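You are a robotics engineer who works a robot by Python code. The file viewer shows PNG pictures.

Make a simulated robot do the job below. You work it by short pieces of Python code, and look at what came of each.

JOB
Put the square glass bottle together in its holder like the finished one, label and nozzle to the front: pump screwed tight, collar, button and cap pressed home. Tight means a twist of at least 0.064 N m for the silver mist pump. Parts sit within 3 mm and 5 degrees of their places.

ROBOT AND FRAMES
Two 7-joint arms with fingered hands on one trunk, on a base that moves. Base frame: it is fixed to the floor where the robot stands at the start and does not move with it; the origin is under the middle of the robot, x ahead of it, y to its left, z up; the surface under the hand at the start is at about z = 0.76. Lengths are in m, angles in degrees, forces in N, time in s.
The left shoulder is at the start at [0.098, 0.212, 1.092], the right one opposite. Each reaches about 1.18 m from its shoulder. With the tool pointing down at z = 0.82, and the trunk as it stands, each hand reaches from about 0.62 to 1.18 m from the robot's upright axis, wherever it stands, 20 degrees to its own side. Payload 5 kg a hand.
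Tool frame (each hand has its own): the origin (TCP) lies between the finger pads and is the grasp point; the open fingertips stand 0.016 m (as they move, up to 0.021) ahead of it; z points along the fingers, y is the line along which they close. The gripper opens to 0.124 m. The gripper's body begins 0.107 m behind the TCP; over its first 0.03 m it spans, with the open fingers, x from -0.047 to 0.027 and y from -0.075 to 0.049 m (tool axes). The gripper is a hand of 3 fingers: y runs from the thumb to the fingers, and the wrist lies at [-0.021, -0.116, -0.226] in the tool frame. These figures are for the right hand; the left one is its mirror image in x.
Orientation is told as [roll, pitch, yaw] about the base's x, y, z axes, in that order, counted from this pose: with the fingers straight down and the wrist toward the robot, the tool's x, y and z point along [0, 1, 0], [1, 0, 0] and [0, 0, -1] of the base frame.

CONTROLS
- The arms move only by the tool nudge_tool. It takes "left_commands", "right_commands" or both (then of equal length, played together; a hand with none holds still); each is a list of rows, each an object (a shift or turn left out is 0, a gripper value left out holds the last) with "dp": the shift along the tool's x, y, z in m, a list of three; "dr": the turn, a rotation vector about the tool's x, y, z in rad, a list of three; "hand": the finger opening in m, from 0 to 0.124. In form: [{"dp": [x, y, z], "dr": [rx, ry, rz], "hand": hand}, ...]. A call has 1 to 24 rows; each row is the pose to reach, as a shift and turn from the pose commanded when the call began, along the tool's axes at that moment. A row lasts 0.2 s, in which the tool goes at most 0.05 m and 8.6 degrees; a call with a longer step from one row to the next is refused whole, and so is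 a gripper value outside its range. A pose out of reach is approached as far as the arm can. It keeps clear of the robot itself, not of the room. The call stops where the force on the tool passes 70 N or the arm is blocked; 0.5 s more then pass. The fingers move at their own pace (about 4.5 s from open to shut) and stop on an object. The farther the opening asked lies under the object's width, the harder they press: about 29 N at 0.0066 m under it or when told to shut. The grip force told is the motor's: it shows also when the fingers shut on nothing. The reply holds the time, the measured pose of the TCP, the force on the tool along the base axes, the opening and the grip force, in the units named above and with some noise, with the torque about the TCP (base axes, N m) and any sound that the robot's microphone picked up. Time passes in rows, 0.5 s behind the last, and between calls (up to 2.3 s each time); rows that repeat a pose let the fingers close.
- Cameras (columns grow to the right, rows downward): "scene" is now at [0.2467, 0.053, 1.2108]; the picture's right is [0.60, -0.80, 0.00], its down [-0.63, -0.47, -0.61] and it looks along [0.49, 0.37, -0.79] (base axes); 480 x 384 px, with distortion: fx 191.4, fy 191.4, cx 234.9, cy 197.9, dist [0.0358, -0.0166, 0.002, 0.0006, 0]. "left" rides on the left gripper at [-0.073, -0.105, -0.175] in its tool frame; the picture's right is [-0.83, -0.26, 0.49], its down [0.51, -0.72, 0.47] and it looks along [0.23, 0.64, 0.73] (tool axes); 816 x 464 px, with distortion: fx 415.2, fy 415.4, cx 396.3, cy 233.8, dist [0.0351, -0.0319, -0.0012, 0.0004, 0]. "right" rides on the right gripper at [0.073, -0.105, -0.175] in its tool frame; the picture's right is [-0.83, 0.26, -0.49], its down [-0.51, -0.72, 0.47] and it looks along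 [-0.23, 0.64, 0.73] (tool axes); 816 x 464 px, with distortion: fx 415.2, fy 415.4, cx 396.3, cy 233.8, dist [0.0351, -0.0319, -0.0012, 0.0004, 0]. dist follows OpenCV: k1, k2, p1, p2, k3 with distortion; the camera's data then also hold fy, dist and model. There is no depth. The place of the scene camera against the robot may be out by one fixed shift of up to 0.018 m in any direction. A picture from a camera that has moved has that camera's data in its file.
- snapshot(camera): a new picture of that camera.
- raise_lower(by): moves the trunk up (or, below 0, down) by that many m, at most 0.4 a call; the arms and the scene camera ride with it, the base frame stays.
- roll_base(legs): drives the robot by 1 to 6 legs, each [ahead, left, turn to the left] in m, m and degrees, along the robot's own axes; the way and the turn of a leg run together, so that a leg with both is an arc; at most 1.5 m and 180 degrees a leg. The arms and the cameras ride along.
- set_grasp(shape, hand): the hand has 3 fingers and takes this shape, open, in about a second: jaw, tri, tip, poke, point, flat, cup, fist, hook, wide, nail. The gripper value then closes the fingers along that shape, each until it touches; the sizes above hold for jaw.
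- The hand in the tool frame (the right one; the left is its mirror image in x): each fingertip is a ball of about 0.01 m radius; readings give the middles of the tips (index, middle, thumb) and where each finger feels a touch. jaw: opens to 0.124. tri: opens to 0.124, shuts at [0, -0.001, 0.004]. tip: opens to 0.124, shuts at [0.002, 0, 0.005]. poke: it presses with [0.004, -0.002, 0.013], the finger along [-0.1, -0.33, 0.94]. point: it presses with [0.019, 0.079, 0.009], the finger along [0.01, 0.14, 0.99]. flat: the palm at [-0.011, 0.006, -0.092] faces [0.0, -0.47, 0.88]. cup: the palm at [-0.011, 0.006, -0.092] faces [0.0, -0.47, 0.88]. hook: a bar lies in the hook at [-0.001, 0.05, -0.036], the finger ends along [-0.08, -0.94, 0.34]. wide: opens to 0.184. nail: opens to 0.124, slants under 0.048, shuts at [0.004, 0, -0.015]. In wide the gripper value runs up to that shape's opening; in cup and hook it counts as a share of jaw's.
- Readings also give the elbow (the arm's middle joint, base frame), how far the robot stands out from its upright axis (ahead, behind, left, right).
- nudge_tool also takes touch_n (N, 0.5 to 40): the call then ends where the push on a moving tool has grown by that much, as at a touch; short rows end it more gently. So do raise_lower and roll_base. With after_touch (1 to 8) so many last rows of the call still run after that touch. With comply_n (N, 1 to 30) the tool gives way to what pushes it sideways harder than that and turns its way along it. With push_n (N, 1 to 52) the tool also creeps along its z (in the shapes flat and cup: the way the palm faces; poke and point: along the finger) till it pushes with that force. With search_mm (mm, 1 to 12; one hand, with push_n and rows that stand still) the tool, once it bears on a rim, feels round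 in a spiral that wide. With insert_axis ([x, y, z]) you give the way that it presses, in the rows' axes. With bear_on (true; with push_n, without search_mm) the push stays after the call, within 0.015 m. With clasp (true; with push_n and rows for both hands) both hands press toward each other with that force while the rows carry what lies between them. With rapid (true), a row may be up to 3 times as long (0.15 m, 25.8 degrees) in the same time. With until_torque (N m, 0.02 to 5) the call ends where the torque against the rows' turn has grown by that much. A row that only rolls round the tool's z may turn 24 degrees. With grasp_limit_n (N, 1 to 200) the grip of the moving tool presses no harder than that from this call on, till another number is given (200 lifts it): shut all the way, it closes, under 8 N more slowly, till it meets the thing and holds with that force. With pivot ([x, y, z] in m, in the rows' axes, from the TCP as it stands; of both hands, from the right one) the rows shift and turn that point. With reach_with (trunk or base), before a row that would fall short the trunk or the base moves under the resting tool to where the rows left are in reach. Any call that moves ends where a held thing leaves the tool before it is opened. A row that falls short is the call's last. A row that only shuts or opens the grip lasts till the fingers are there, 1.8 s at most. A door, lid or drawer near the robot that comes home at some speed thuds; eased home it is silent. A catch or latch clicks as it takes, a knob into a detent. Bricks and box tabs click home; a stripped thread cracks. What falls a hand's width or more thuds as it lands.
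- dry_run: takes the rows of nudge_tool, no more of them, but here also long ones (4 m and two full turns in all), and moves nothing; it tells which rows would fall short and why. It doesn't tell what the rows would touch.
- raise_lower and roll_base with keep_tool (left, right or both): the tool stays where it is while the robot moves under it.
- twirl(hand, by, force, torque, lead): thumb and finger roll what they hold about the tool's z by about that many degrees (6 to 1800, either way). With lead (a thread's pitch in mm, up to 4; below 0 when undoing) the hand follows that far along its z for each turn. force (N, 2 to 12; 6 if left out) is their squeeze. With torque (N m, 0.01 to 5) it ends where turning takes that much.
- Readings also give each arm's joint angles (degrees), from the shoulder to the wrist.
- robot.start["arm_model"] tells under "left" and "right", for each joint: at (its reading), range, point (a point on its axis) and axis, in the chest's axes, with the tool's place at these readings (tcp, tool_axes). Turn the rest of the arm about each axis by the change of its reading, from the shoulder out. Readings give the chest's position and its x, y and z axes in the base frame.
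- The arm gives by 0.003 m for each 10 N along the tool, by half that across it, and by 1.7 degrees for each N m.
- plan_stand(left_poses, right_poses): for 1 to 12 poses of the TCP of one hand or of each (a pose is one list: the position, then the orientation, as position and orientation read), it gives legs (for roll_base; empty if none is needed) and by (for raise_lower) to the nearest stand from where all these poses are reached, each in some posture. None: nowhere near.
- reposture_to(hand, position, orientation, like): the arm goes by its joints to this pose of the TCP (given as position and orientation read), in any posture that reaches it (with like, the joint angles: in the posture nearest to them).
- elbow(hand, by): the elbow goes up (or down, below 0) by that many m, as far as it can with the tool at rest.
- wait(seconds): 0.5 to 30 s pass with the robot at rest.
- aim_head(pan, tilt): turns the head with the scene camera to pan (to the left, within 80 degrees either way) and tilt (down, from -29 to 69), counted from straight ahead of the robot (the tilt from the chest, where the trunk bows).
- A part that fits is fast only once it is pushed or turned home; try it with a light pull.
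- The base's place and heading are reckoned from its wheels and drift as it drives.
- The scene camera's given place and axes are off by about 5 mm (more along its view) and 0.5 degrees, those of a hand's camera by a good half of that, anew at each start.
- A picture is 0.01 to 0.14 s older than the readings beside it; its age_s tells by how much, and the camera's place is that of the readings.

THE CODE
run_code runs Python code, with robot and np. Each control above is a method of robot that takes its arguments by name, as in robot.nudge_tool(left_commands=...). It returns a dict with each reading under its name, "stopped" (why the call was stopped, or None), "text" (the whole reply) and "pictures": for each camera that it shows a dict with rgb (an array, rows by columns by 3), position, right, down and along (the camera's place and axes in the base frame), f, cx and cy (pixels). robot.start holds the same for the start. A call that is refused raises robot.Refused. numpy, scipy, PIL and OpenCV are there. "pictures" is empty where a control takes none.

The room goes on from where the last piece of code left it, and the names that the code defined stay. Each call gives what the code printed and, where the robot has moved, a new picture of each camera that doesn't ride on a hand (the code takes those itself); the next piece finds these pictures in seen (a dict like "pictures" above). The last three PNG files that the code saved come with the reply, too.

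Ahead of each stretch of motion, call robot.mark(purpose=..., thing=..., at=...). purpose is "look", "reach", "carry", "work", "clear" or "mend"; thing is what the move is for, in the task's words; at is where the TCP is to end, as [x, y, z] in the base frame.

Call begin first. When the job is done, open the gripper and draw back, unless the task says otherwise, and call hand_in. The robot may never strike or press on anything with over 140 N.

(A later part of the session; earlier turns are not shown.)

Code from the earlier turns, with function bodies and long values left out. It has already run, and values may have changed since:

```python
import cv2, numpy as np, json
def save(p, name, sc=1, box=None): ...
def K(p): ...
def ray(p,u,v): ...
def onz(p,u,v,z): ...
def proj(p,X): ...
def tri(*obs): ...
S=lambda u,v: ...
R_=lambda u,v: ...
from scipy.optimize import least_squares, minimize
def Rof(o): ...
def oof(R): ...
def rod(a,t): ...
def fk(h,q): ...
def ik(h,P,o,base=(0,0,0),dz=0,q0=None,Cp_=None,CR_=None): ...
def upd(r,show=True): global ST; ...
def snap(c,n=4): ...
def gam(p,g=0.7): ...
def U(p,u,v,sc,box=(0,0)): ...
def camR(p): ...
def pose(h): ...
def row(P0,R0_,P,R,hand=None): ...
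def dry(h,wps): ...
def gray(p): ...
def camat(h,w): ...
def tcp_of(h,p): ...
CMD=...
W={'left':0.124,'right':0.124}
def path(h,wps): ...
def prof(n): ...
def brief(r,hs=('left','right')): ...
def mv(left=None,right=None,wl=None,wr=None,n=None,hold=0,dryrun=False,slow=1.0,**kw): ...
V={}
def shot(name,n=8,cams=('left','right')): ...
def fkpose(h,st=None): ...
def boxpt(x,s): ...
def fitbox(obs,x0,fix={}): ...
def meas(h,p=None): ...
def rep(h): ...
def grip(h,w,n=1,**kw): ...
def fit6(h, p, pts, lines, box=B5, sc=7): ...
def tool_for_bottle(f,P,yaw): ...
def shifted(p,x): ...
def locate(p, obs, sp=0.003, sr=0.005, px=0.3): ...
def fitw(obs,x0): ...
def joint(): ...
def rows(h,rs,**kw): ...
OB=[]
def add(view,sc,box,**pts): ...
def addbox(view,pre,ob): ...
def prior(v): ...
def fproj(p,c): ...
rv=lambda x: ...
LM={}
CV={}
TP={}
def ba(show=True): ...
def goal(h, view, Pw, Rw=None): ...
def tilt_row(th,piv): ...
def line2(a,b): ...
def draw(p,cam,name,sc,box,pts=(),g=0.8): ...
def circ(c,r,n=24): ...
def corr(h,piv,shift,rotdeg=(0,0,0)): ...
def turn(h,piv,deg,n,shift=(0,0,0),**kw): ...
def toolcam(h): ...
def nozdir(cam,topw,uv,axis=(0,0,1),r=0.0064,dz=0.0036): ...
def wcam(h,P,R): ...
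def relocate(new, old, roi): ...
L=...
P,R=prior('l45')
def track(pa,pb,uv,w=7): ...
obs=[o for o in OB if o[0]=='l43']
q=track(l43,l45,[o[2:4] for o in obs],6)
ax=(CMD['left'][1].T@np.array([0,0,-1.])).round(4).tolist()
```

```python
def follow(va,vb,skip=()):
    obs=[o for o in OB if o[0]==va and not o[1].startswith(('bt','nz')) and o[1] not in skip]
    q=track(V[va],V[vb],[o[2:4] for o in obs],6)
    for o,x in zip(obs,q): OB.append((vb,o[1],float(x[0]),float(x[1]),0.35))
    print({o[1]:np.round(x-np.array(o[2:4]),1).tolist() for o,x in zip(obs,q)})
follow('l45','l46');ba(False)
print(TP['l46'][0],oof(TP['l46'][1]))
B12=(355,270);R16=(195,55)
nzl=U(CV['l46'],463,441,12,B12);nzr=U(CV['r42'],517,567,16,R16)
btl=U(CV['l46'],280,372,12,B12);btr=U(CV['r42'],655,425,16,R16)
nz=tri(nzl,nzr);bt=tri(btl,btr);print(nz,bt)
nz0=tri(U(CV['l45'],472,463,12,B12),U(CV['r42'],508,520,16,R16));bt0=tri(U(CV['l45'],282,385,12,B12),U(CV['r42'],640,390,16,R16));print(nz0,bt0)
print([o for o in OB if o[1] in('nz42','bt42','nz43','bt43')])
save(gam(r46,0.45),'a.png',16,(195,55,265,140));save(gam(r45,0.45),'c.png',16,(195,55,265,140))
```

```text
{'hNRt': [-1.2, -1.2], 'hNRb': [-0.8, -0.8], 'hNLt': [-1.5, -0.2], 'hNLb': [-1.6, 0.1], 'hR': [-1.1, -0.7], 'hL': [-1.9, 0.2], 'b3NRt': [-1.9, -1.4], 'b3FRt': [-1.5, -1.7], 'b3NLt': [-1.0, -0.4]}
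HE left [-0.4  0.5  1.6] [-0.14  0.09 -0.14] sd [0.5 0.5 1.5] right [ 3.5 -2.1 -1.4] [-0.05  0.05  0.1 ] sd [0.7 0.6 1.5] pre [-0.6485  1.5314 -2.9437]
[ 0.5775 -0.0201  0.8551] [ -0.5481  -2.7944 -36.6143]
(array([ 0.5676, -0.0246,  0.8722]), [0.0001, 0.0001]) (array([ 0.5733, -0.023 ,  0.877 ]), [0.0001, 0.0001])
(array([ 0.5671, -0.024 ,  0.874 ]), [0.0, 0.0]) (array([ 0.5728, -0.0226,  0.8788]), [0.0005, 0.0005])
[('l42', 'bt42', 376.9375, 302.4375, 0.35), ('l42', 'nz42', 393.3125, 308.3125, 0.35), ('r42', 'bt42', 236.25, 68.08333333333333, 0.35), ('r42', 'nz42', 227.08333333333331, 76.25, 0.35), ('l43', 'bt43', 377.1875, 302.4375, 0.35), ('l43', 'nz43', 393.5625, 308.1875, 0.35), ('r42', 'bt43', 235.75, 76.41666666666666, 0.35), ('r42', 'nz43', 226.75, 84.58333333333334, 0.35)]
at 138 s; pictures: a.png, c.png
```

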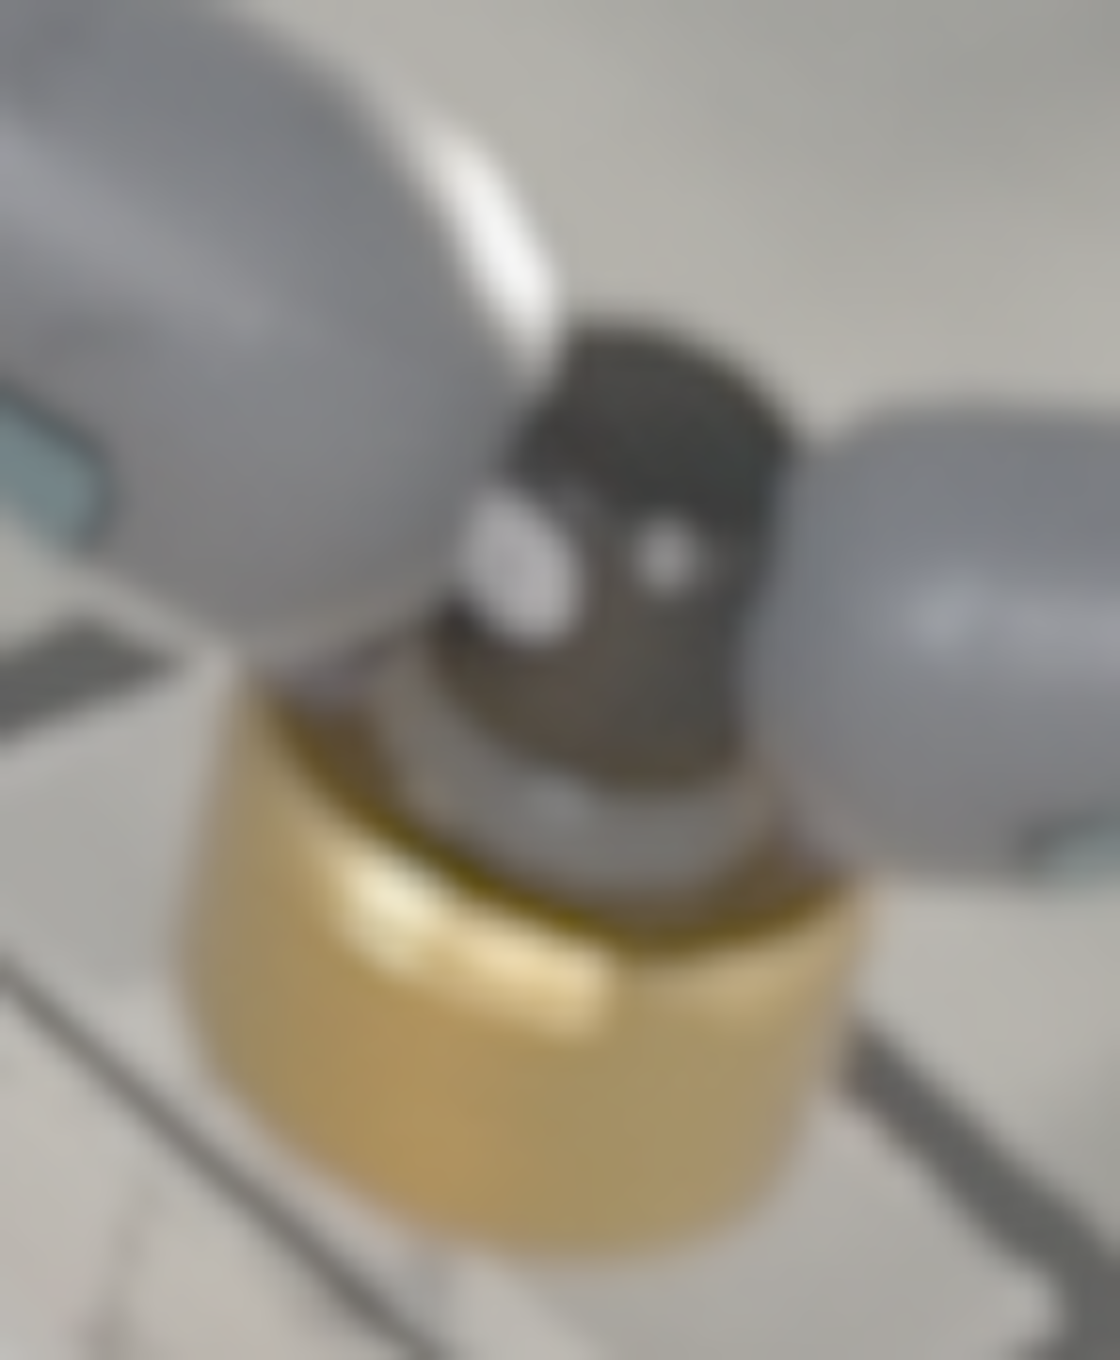

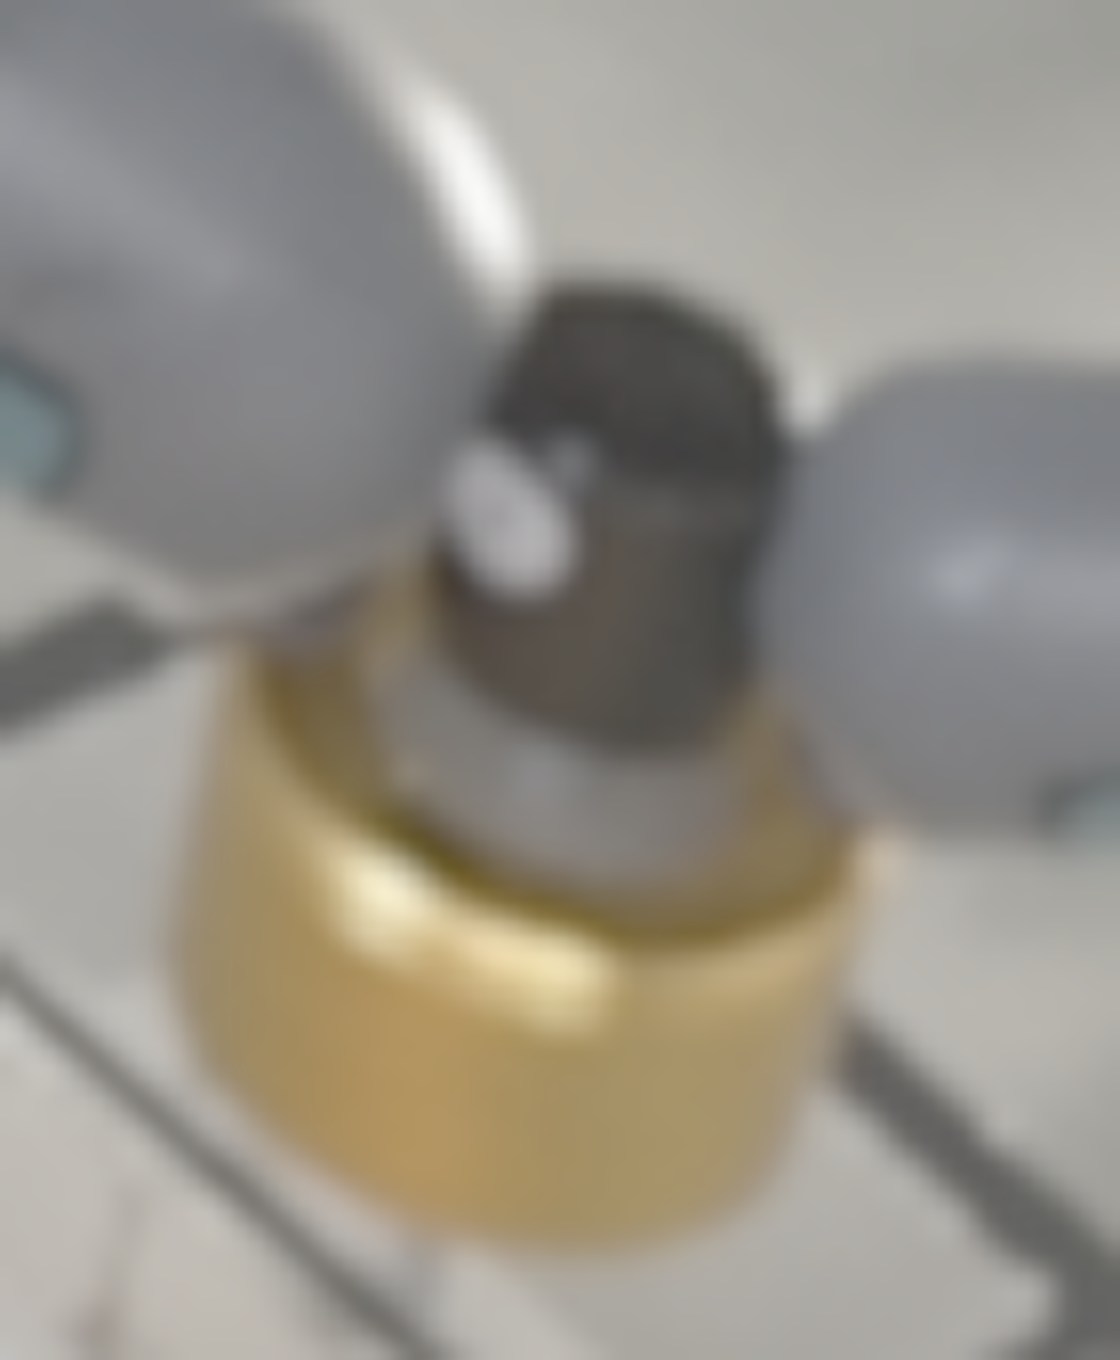

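```python
robot.mark(purpose='work',thing='button',at=[0.577,-0.0195,0.8595])
up=-np.array(ax)
rs=[{'dp':(up*0.003).tolist()},{'dp':(up*0.003).tolist(),'hand':0.016},{'dp':(up*0.0055).tolist()},{'dp':(up*0.0085).tolist()}]
r=rows('left',rs);W['left']=0.016
shot('47')
draw(r47,CV['r42'],'a.png',16,(195,55,265,140),L,0.5)
save(gam(l47,0.6),'b.png',12,(355,270,455,370))
```

```text
t 140.1 stopped: None
   left_position: [0.5777, -0.0203, 0.86]
   left_orientation: [-0.3, -2.7, -36.6]
   left_force: [0.6, -0.1, -0.5]
   left_moment: [-0.03, 0.0, 0.05]
   left_width: 0.0159
   left_grip_force: 0.1
   left_shape: nail
   left_fingertips: [[-0.0039, 0.0184, -0.0138], [0.013, -0.0039, -0.057], [-0.0025, -0.0187, -0.0155]]
   left_joint angles: [-28.6, 139.4, 55.9, 112.7, 70.6, -36.0, 50.0]
   left_elbow: [0.2907, 0.4346, 1.2393]
   left joints allow a turn about the tool's z of: [10.0, -60.0]
left meas [ 0.5778 -0.0204  0.86  ] [ -0.34  -2.77 -36.68] minus cmd [0. 0. 0.]
at 140 s; pictures: scene, a.png, b.png
```

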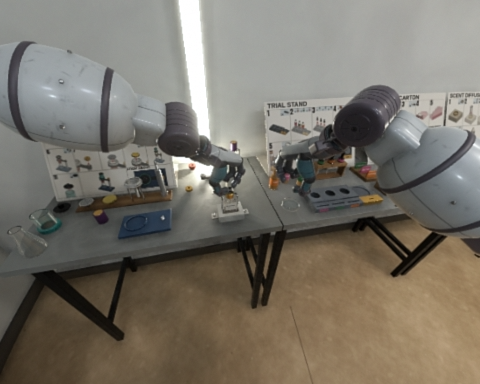

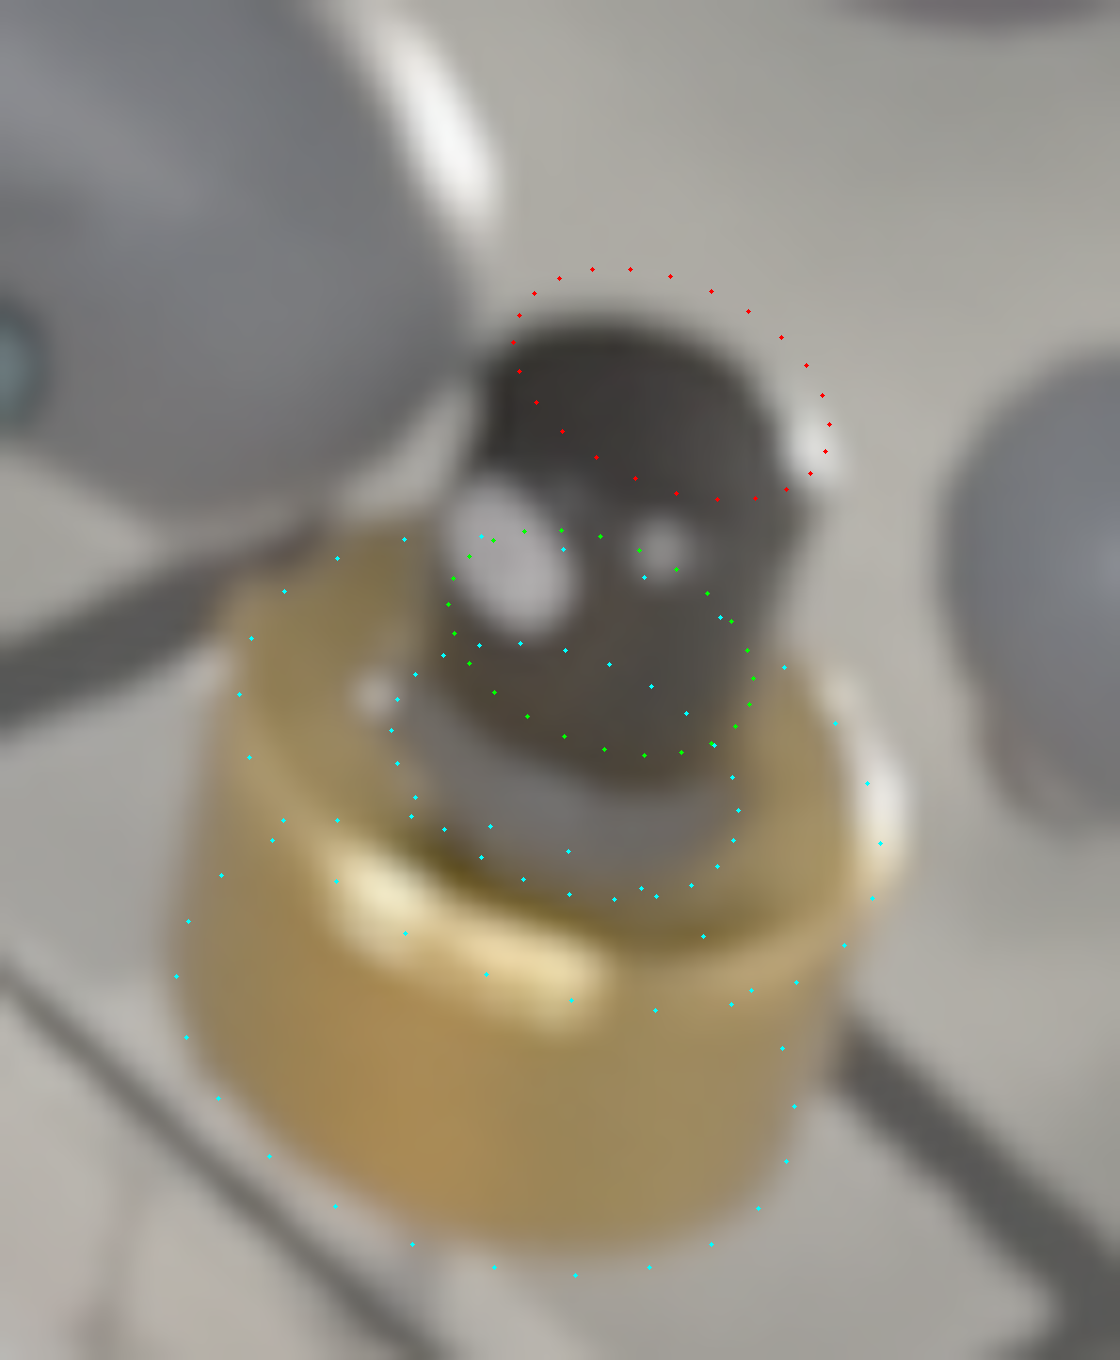

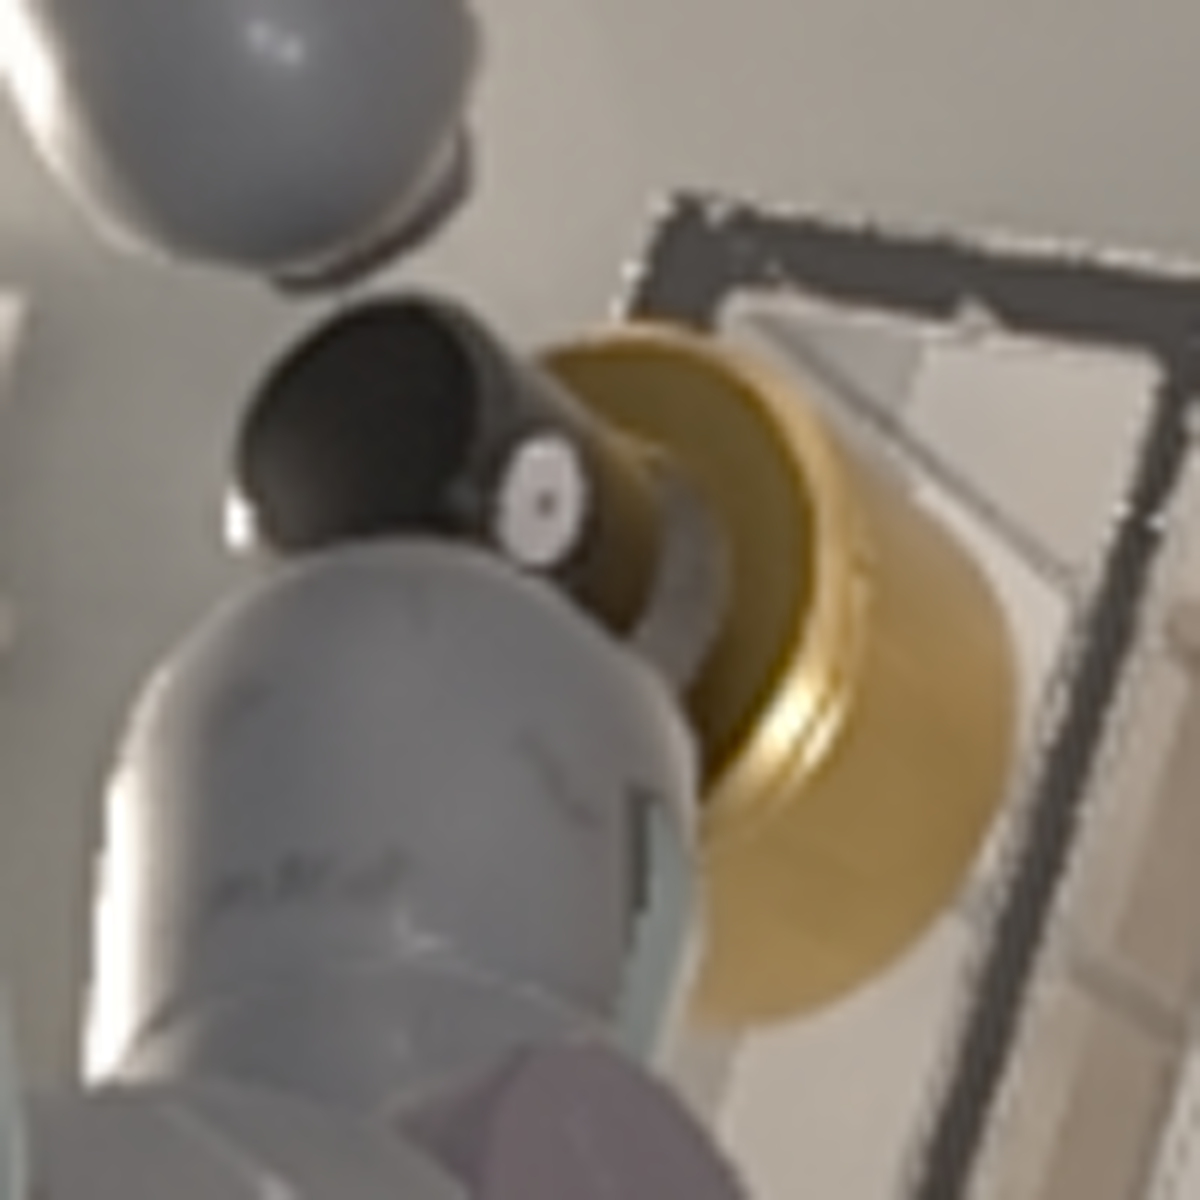

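```python
follow('l45','l47');ba(False)
print(TP['l47'][0],oof(TP['l47'][1]))
def blob(p,uv,rad=6,frac=0.5):
    im=np.asarray(p['rgb'],float)[...,2]
    s=8;u0,v0=int(uv[0])-10,int(uv[1])-10
    a=cv2.resize(im[v0:v0+21,u0:u0+21],None,fx=s,fy=s,interpolation=cv2.INTER_CUBIC)
    yy,xx=np.mgrid[:a.shape[0],:a.shape[1]];X=(xx+.5)/s-.5+u0;Y=(yy+.5)/s-.5+v0
    m=(X-uv[0])**2+(Y-uv[1])**2<rad**2
    hi=np.percentile(a[m],90);lo=np.percentile(a[m],10);mm=(m&(a>lo+frac*(hi-lo))).astype(np.uint8)
    from scipy import ndimage as ni
    mm=ni.binary_fill_holes(mm);lab,n=ni.label(mm);k=lab[int((uv[1]-v0+.5)*s),int((uv[0]-u0+.5)*s)]
    mm=lab==k
    return np.array([X[mm].mean(),Y[mm].mean()]),mm.sum()/s/s
def px(u,v,sc,o): return np.array(U(None,u,v,sc,o)[1:])
nl,a1=blob(l47,px(541,499,12,B12),7,0.65);nr,a2=blob(r47,px(510,557,16,R16),6,0.6);print(nl,a1,nr,a2)
nz=tri((CV['l47'],*nl),(CV['r42'],*nr));print(nz)
save(gam(l47,0.5),'b.png',20,(365,285,425,335));save(gam(r47,0.5),'a.png',24,(212,68,256,112))
```

```text
{'hNRt': [3.3, 2.1], 'hNRb': [3.1, 2.4], 'hNLt': [3.8, 2.0], 'hNLb': [3.5, 1.6], 'hR': [2.6, 2.4], 'hL': [3.5, 1.9], 'b3NRt': [2.9, 2.4], 'b3FRt': [3.9, 2.6], 'b3NLt': [2.6, 1.8]}
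HE left [-0.4  0.5  1.6] [-0.14  0.09 -0.14] sd [0.5 0.5 1.5] right [ 3.6 -2.2 -1.4] [-0.05  0.05  0.11] sd [0.7 0.6 1.5] pre [-0.648   1.5495 -2.9751]
[ 0.5782 -0.02    0.86  ] [ -0.314   -2.8202 -36.6239]
[399.6339 311.2497] 50.890625 [226.286   89.3479] 40.015625
(array([ 0.5672, -0.0244,  0.8725]), [0.0, 0.0])
at 140 s; pictures: b.png, a.png
```

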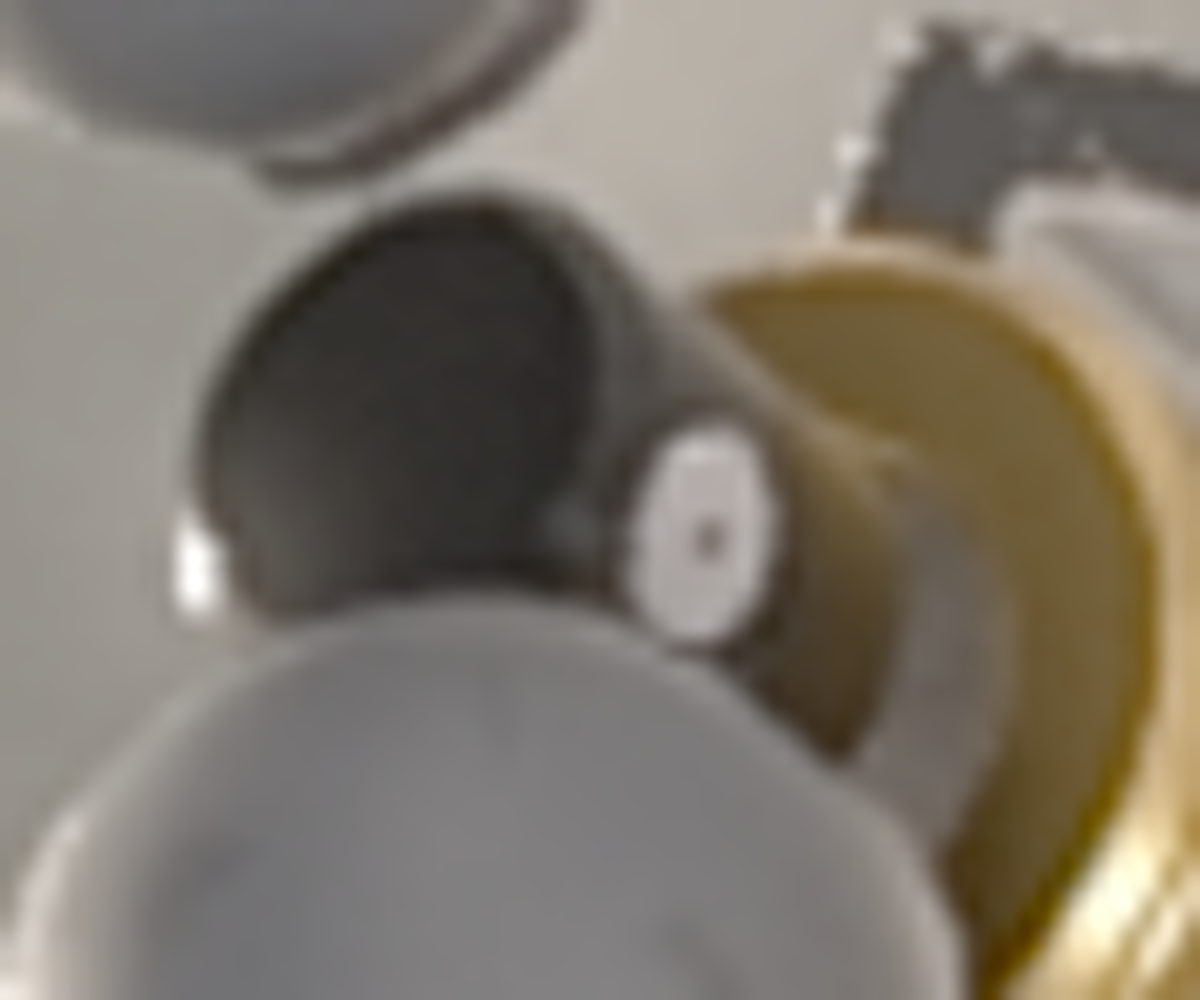

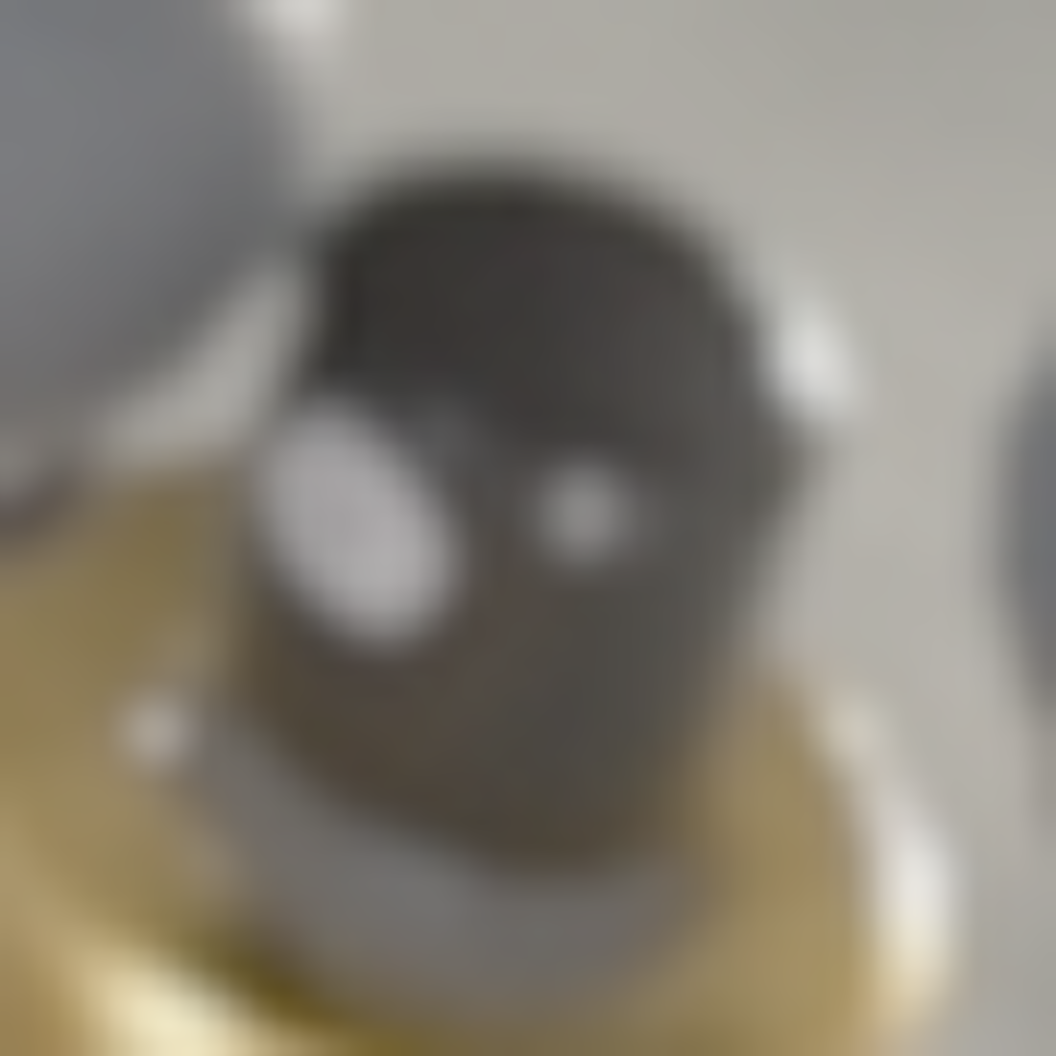

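```python
from scipy.spatial import ConvexHull
def hull_d(cam,X,pts):
    H=ConvexHull(proj(cam,X));return (pts@H.equations[:,:2].T+H.equations[:,2]).max(1)
def cylX(c,z1,z0,r,tilt=(0,0),ch=0.0006,n=72):
    X=np.r_[circ([0,0,0],r-ch,n),circ([0,0,-ch*.3],r-ch*.3,n),circ([0,0,-ch],r,n),circ([0,0,z0-z1],r,n)]
    return X@rv([tilt[0],tilt[1],0]).T+[c[0],c[1],z1]
EL=np.array([px(*a,20,(365,285)) for a in [(194,465),(210,390),(255,312),(320,245),(400,200),(470,186),(540,195),(600,230),(655,290),(895,570),(893,640),(872,720),(240,618)]])
ER=np.array([px(*a,24,(212,68)) for a in [(310,290),(280,390),(350,190),(420,165),(500,157),(600,172),(680,205),(735,260),(810,480),(785,560),(750,640),(235,640),(290,770),(400,830),(560,880),(640,850)]])
def fitb(cl,EL,cr,ER,tw=0.02):
    f=lambda x:np.r_[hull_d(cl,cylX(x[:2],x[2],x[3],x[4],x[5:7]),EL)/.3,hull_d(cr,cylX(x[:2],x[2],x[3],x[4],x[5:7]),ER)/.4,x[5:7]/tw]
    s=least_squares(f,[0.5735,-0.0227,0.877,0.863,0.006,0,0],x_scale=[1e-3]*5+[.02]*2,diff_step=None);return s
for tw in (0.002,0.05):
    s=fitb(CV['l47'],EL,CV['r42'],ER,tw);x=s.x;print((x[:5]*1000).round(2),np.degrees(x[5:]).round(1),s.cost)
    d=rv([x[5],x[6],0]).T@(nz[0]-x[:3]);print('nozzle',(d*1000).round(2),np.degrees(np.arctan2(d[1],d[0])))
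print({k:(LM[k]*1000).round(1) for k in('b3NLt','b3NRt','b3FRt','hNRt','hNLt','hL','hR')})
for a,b in(('b3NLt','b3NRt'),('hNLt','hNRt'),('hL','hR')):
    d=LM[a]-LM[b];print(a,np.degrees(np.arctan2(d[1],d[0]))-90)
draw(l47,CV['l47'],'b.png',20,(365,285,425,335),[(cylX(x[:2],x[2],x[3],x[4],x[5:7],n=24),(0,255,0))],0.5)
draw(r47,CV['r42'],'a.png',24,(212,68,256,112),[(cylX(x[:2],x[2],x[3],x[4],x[5:7],n=24),(0,255,0))],0.5)
P,R=TP['l47'];print('top in tool',R.T@(x[:3]-P))
```

```text
[573.24 -23.03 876.8  863.61   6.14] [0. 0.] 6.412381335858816
nozzle [-6.05 -1.4  -4.29] -167.00782525308148
[573.28 -23.13 876.71 863.37   6.15] [ 2.  -0.4] 5.0793828178321485
nozzle [-6.11 -1.44 -4.11] -166.75539710194667
{'b3NLt': array([551.7,  -1.8, 839.6]), 'b3NRt': array([564.4, -51. , 841.4]), 'b3FRt': array([594.9, -43.7, 841.5]), 'hNRt': array([553.7, -72.1, 787.2]), 'hNLt': array([531.9,   9.1, 787.2]), 'hL': array([560.1,  28.8, 767.7]), 'hR': array([587.3, -75.1, 768.9])}
b3NLt 14.425248002495337
hNLt 15.051430544888873
hL 14.630541245121762
top in tool [-0.0056 -0.0013 -0.0168]
at 140 s; pictures: b.png, a.png
```

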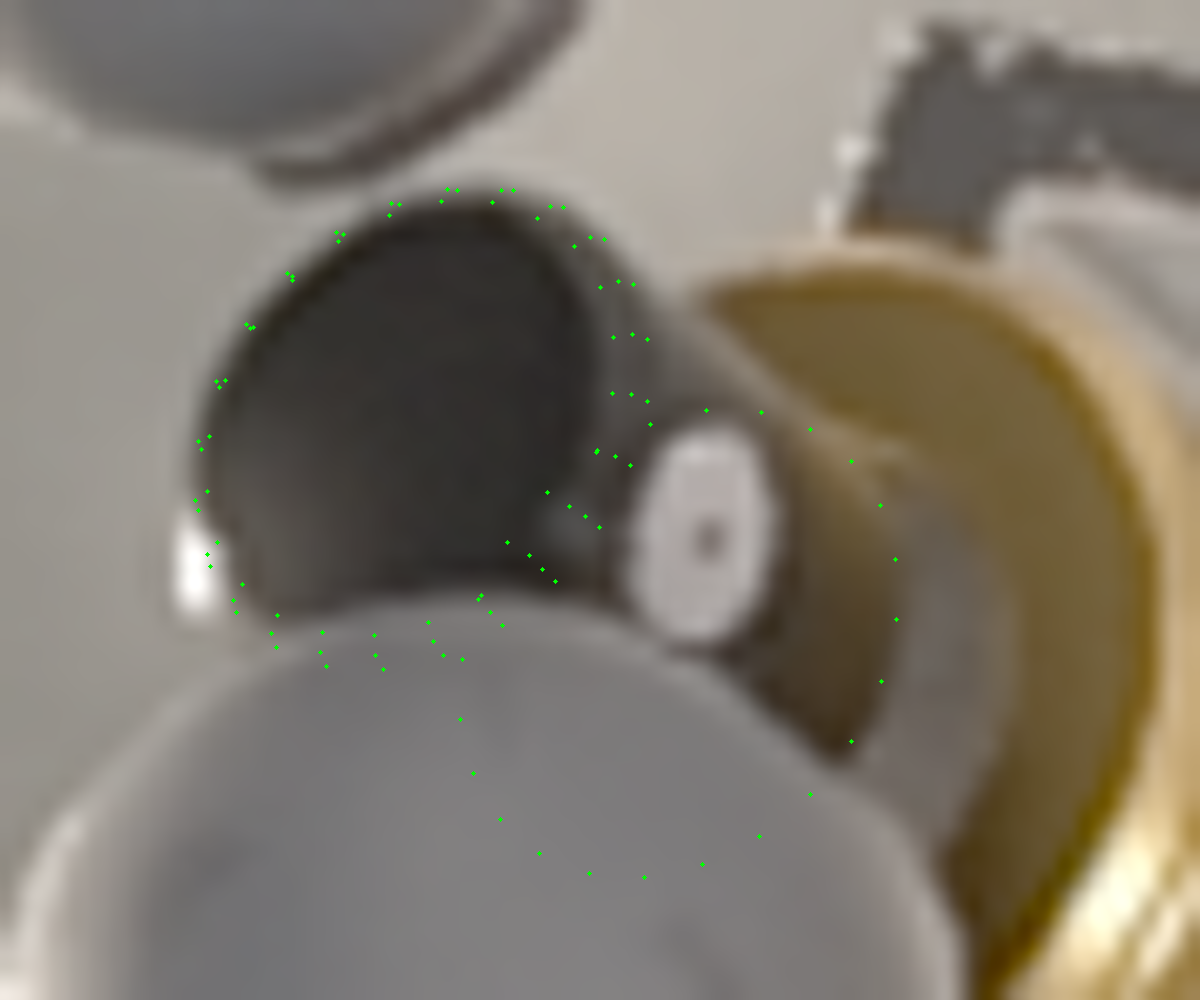

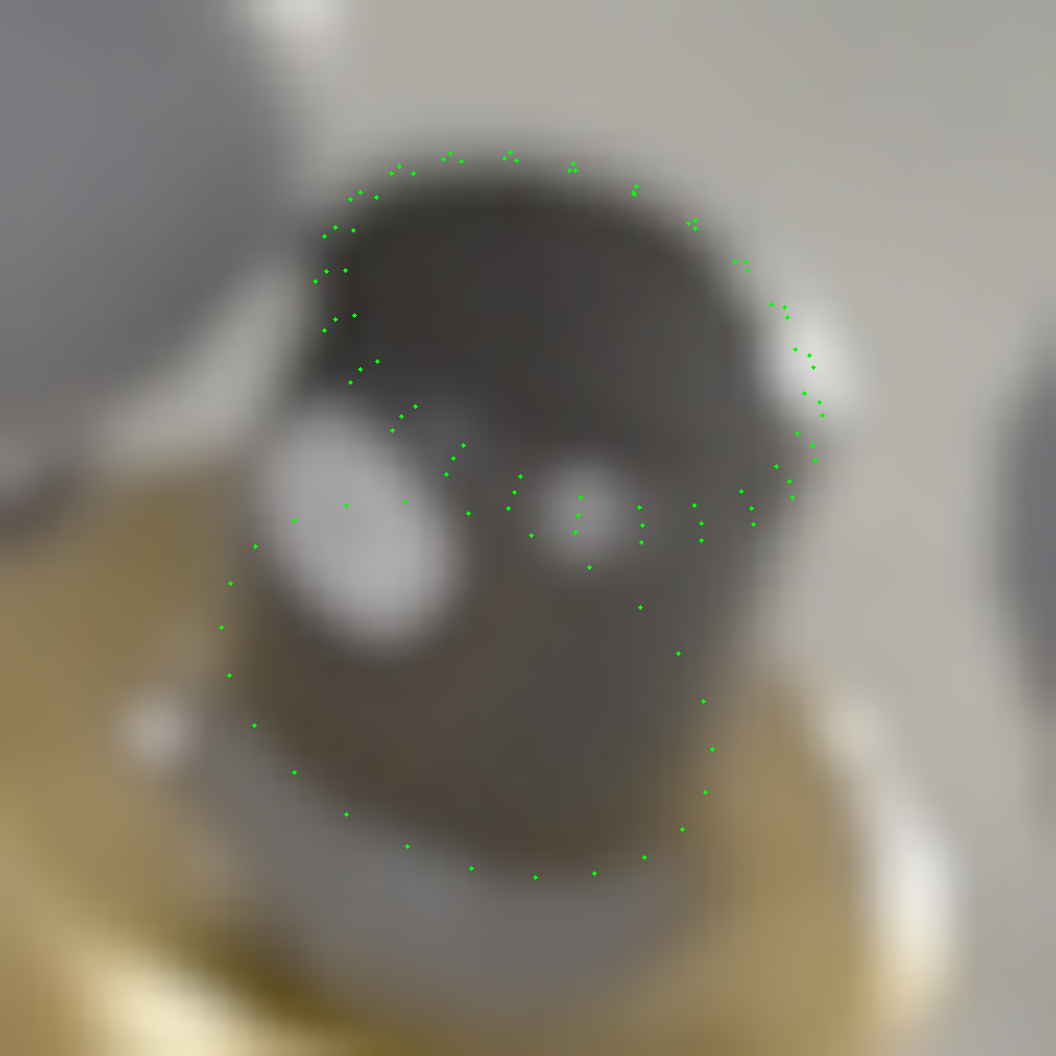

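```python
print([k for k in V])
print({k:(LM[k]*1000).round(1) for k in LM if k.startswith(('st','bt','nz'))})
Ls=[(circ([0.5735,-0.0228,0.864],0.002,12),(0,255,0)),(circ([0.5735,-0.0228,0.8575],0.0066),(0,255,255))]
draw(r42,CV['r42'],'a.png',16,(195,55,265,140),Ls,0.6)
draw(l42,CV['l42'],'b.png',12,(355,270,455,370),Ls,0.6)
draw(l38,CV['l38'],'c.png',10,(355,260,475,380),Ls,0.6)
```

```text
['l3', 'r3', 'l4', 'r4', 'l5', 'l6', 'l7', 'l8', 'r8', 'l9', 'r9', 'l10', 'r10', 'l11', 'r11', 'l13', 'r13', 'l12', 'r12', 'l14', 'r14', 'l15', 'r15', 'l16', 'r16', 'l17', 'r17', 'l18', 'r18', 'l19', 'r19', 'l20', 'r20', 'l21', 'r21', 'l22', 'r22', 'l23', 'r23', 'l24', 'r24', 'l25', 'r25', 'l26', 'r26', 'l27', 'r27', 'l28', 'r28', 'l29', 'r29', 'l30', 'r30', 'l31', 'r31', 'l32', 'r32', 'l33', 'r33', 'l34', 'r34', 'l35', 'r35', 'l36', 'r36', 'l37', 'r37', 'l38', 'r38', 'l39', 'l40', 'l41', 'l42', 'r42', 'l43', 'r43', 'l44', 'r44', 'l45', 'r45', 'l46', 'r46', 'l47', 'r47']
{'btn': array([525.2, 484.5, 775.5]), 'stem': array([703.1,  17.1, 850.6]), 'stop': array([857.1, 169.5, 783.9]), 'stem2': array([702.9,  17.9, 850.9]), 'st': array([574. , -22.9, 863.9]), 'bt42': array([572.6, -21.9, 886.6]), 'nz42': array([566.2, -23.5, 882.4]), 'bt43': array([573.5, -22.2, 880.1]), 'nz43': array([567., -24., 876.])}
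at 140 s; pictures: a.png, b.png, c.png
```

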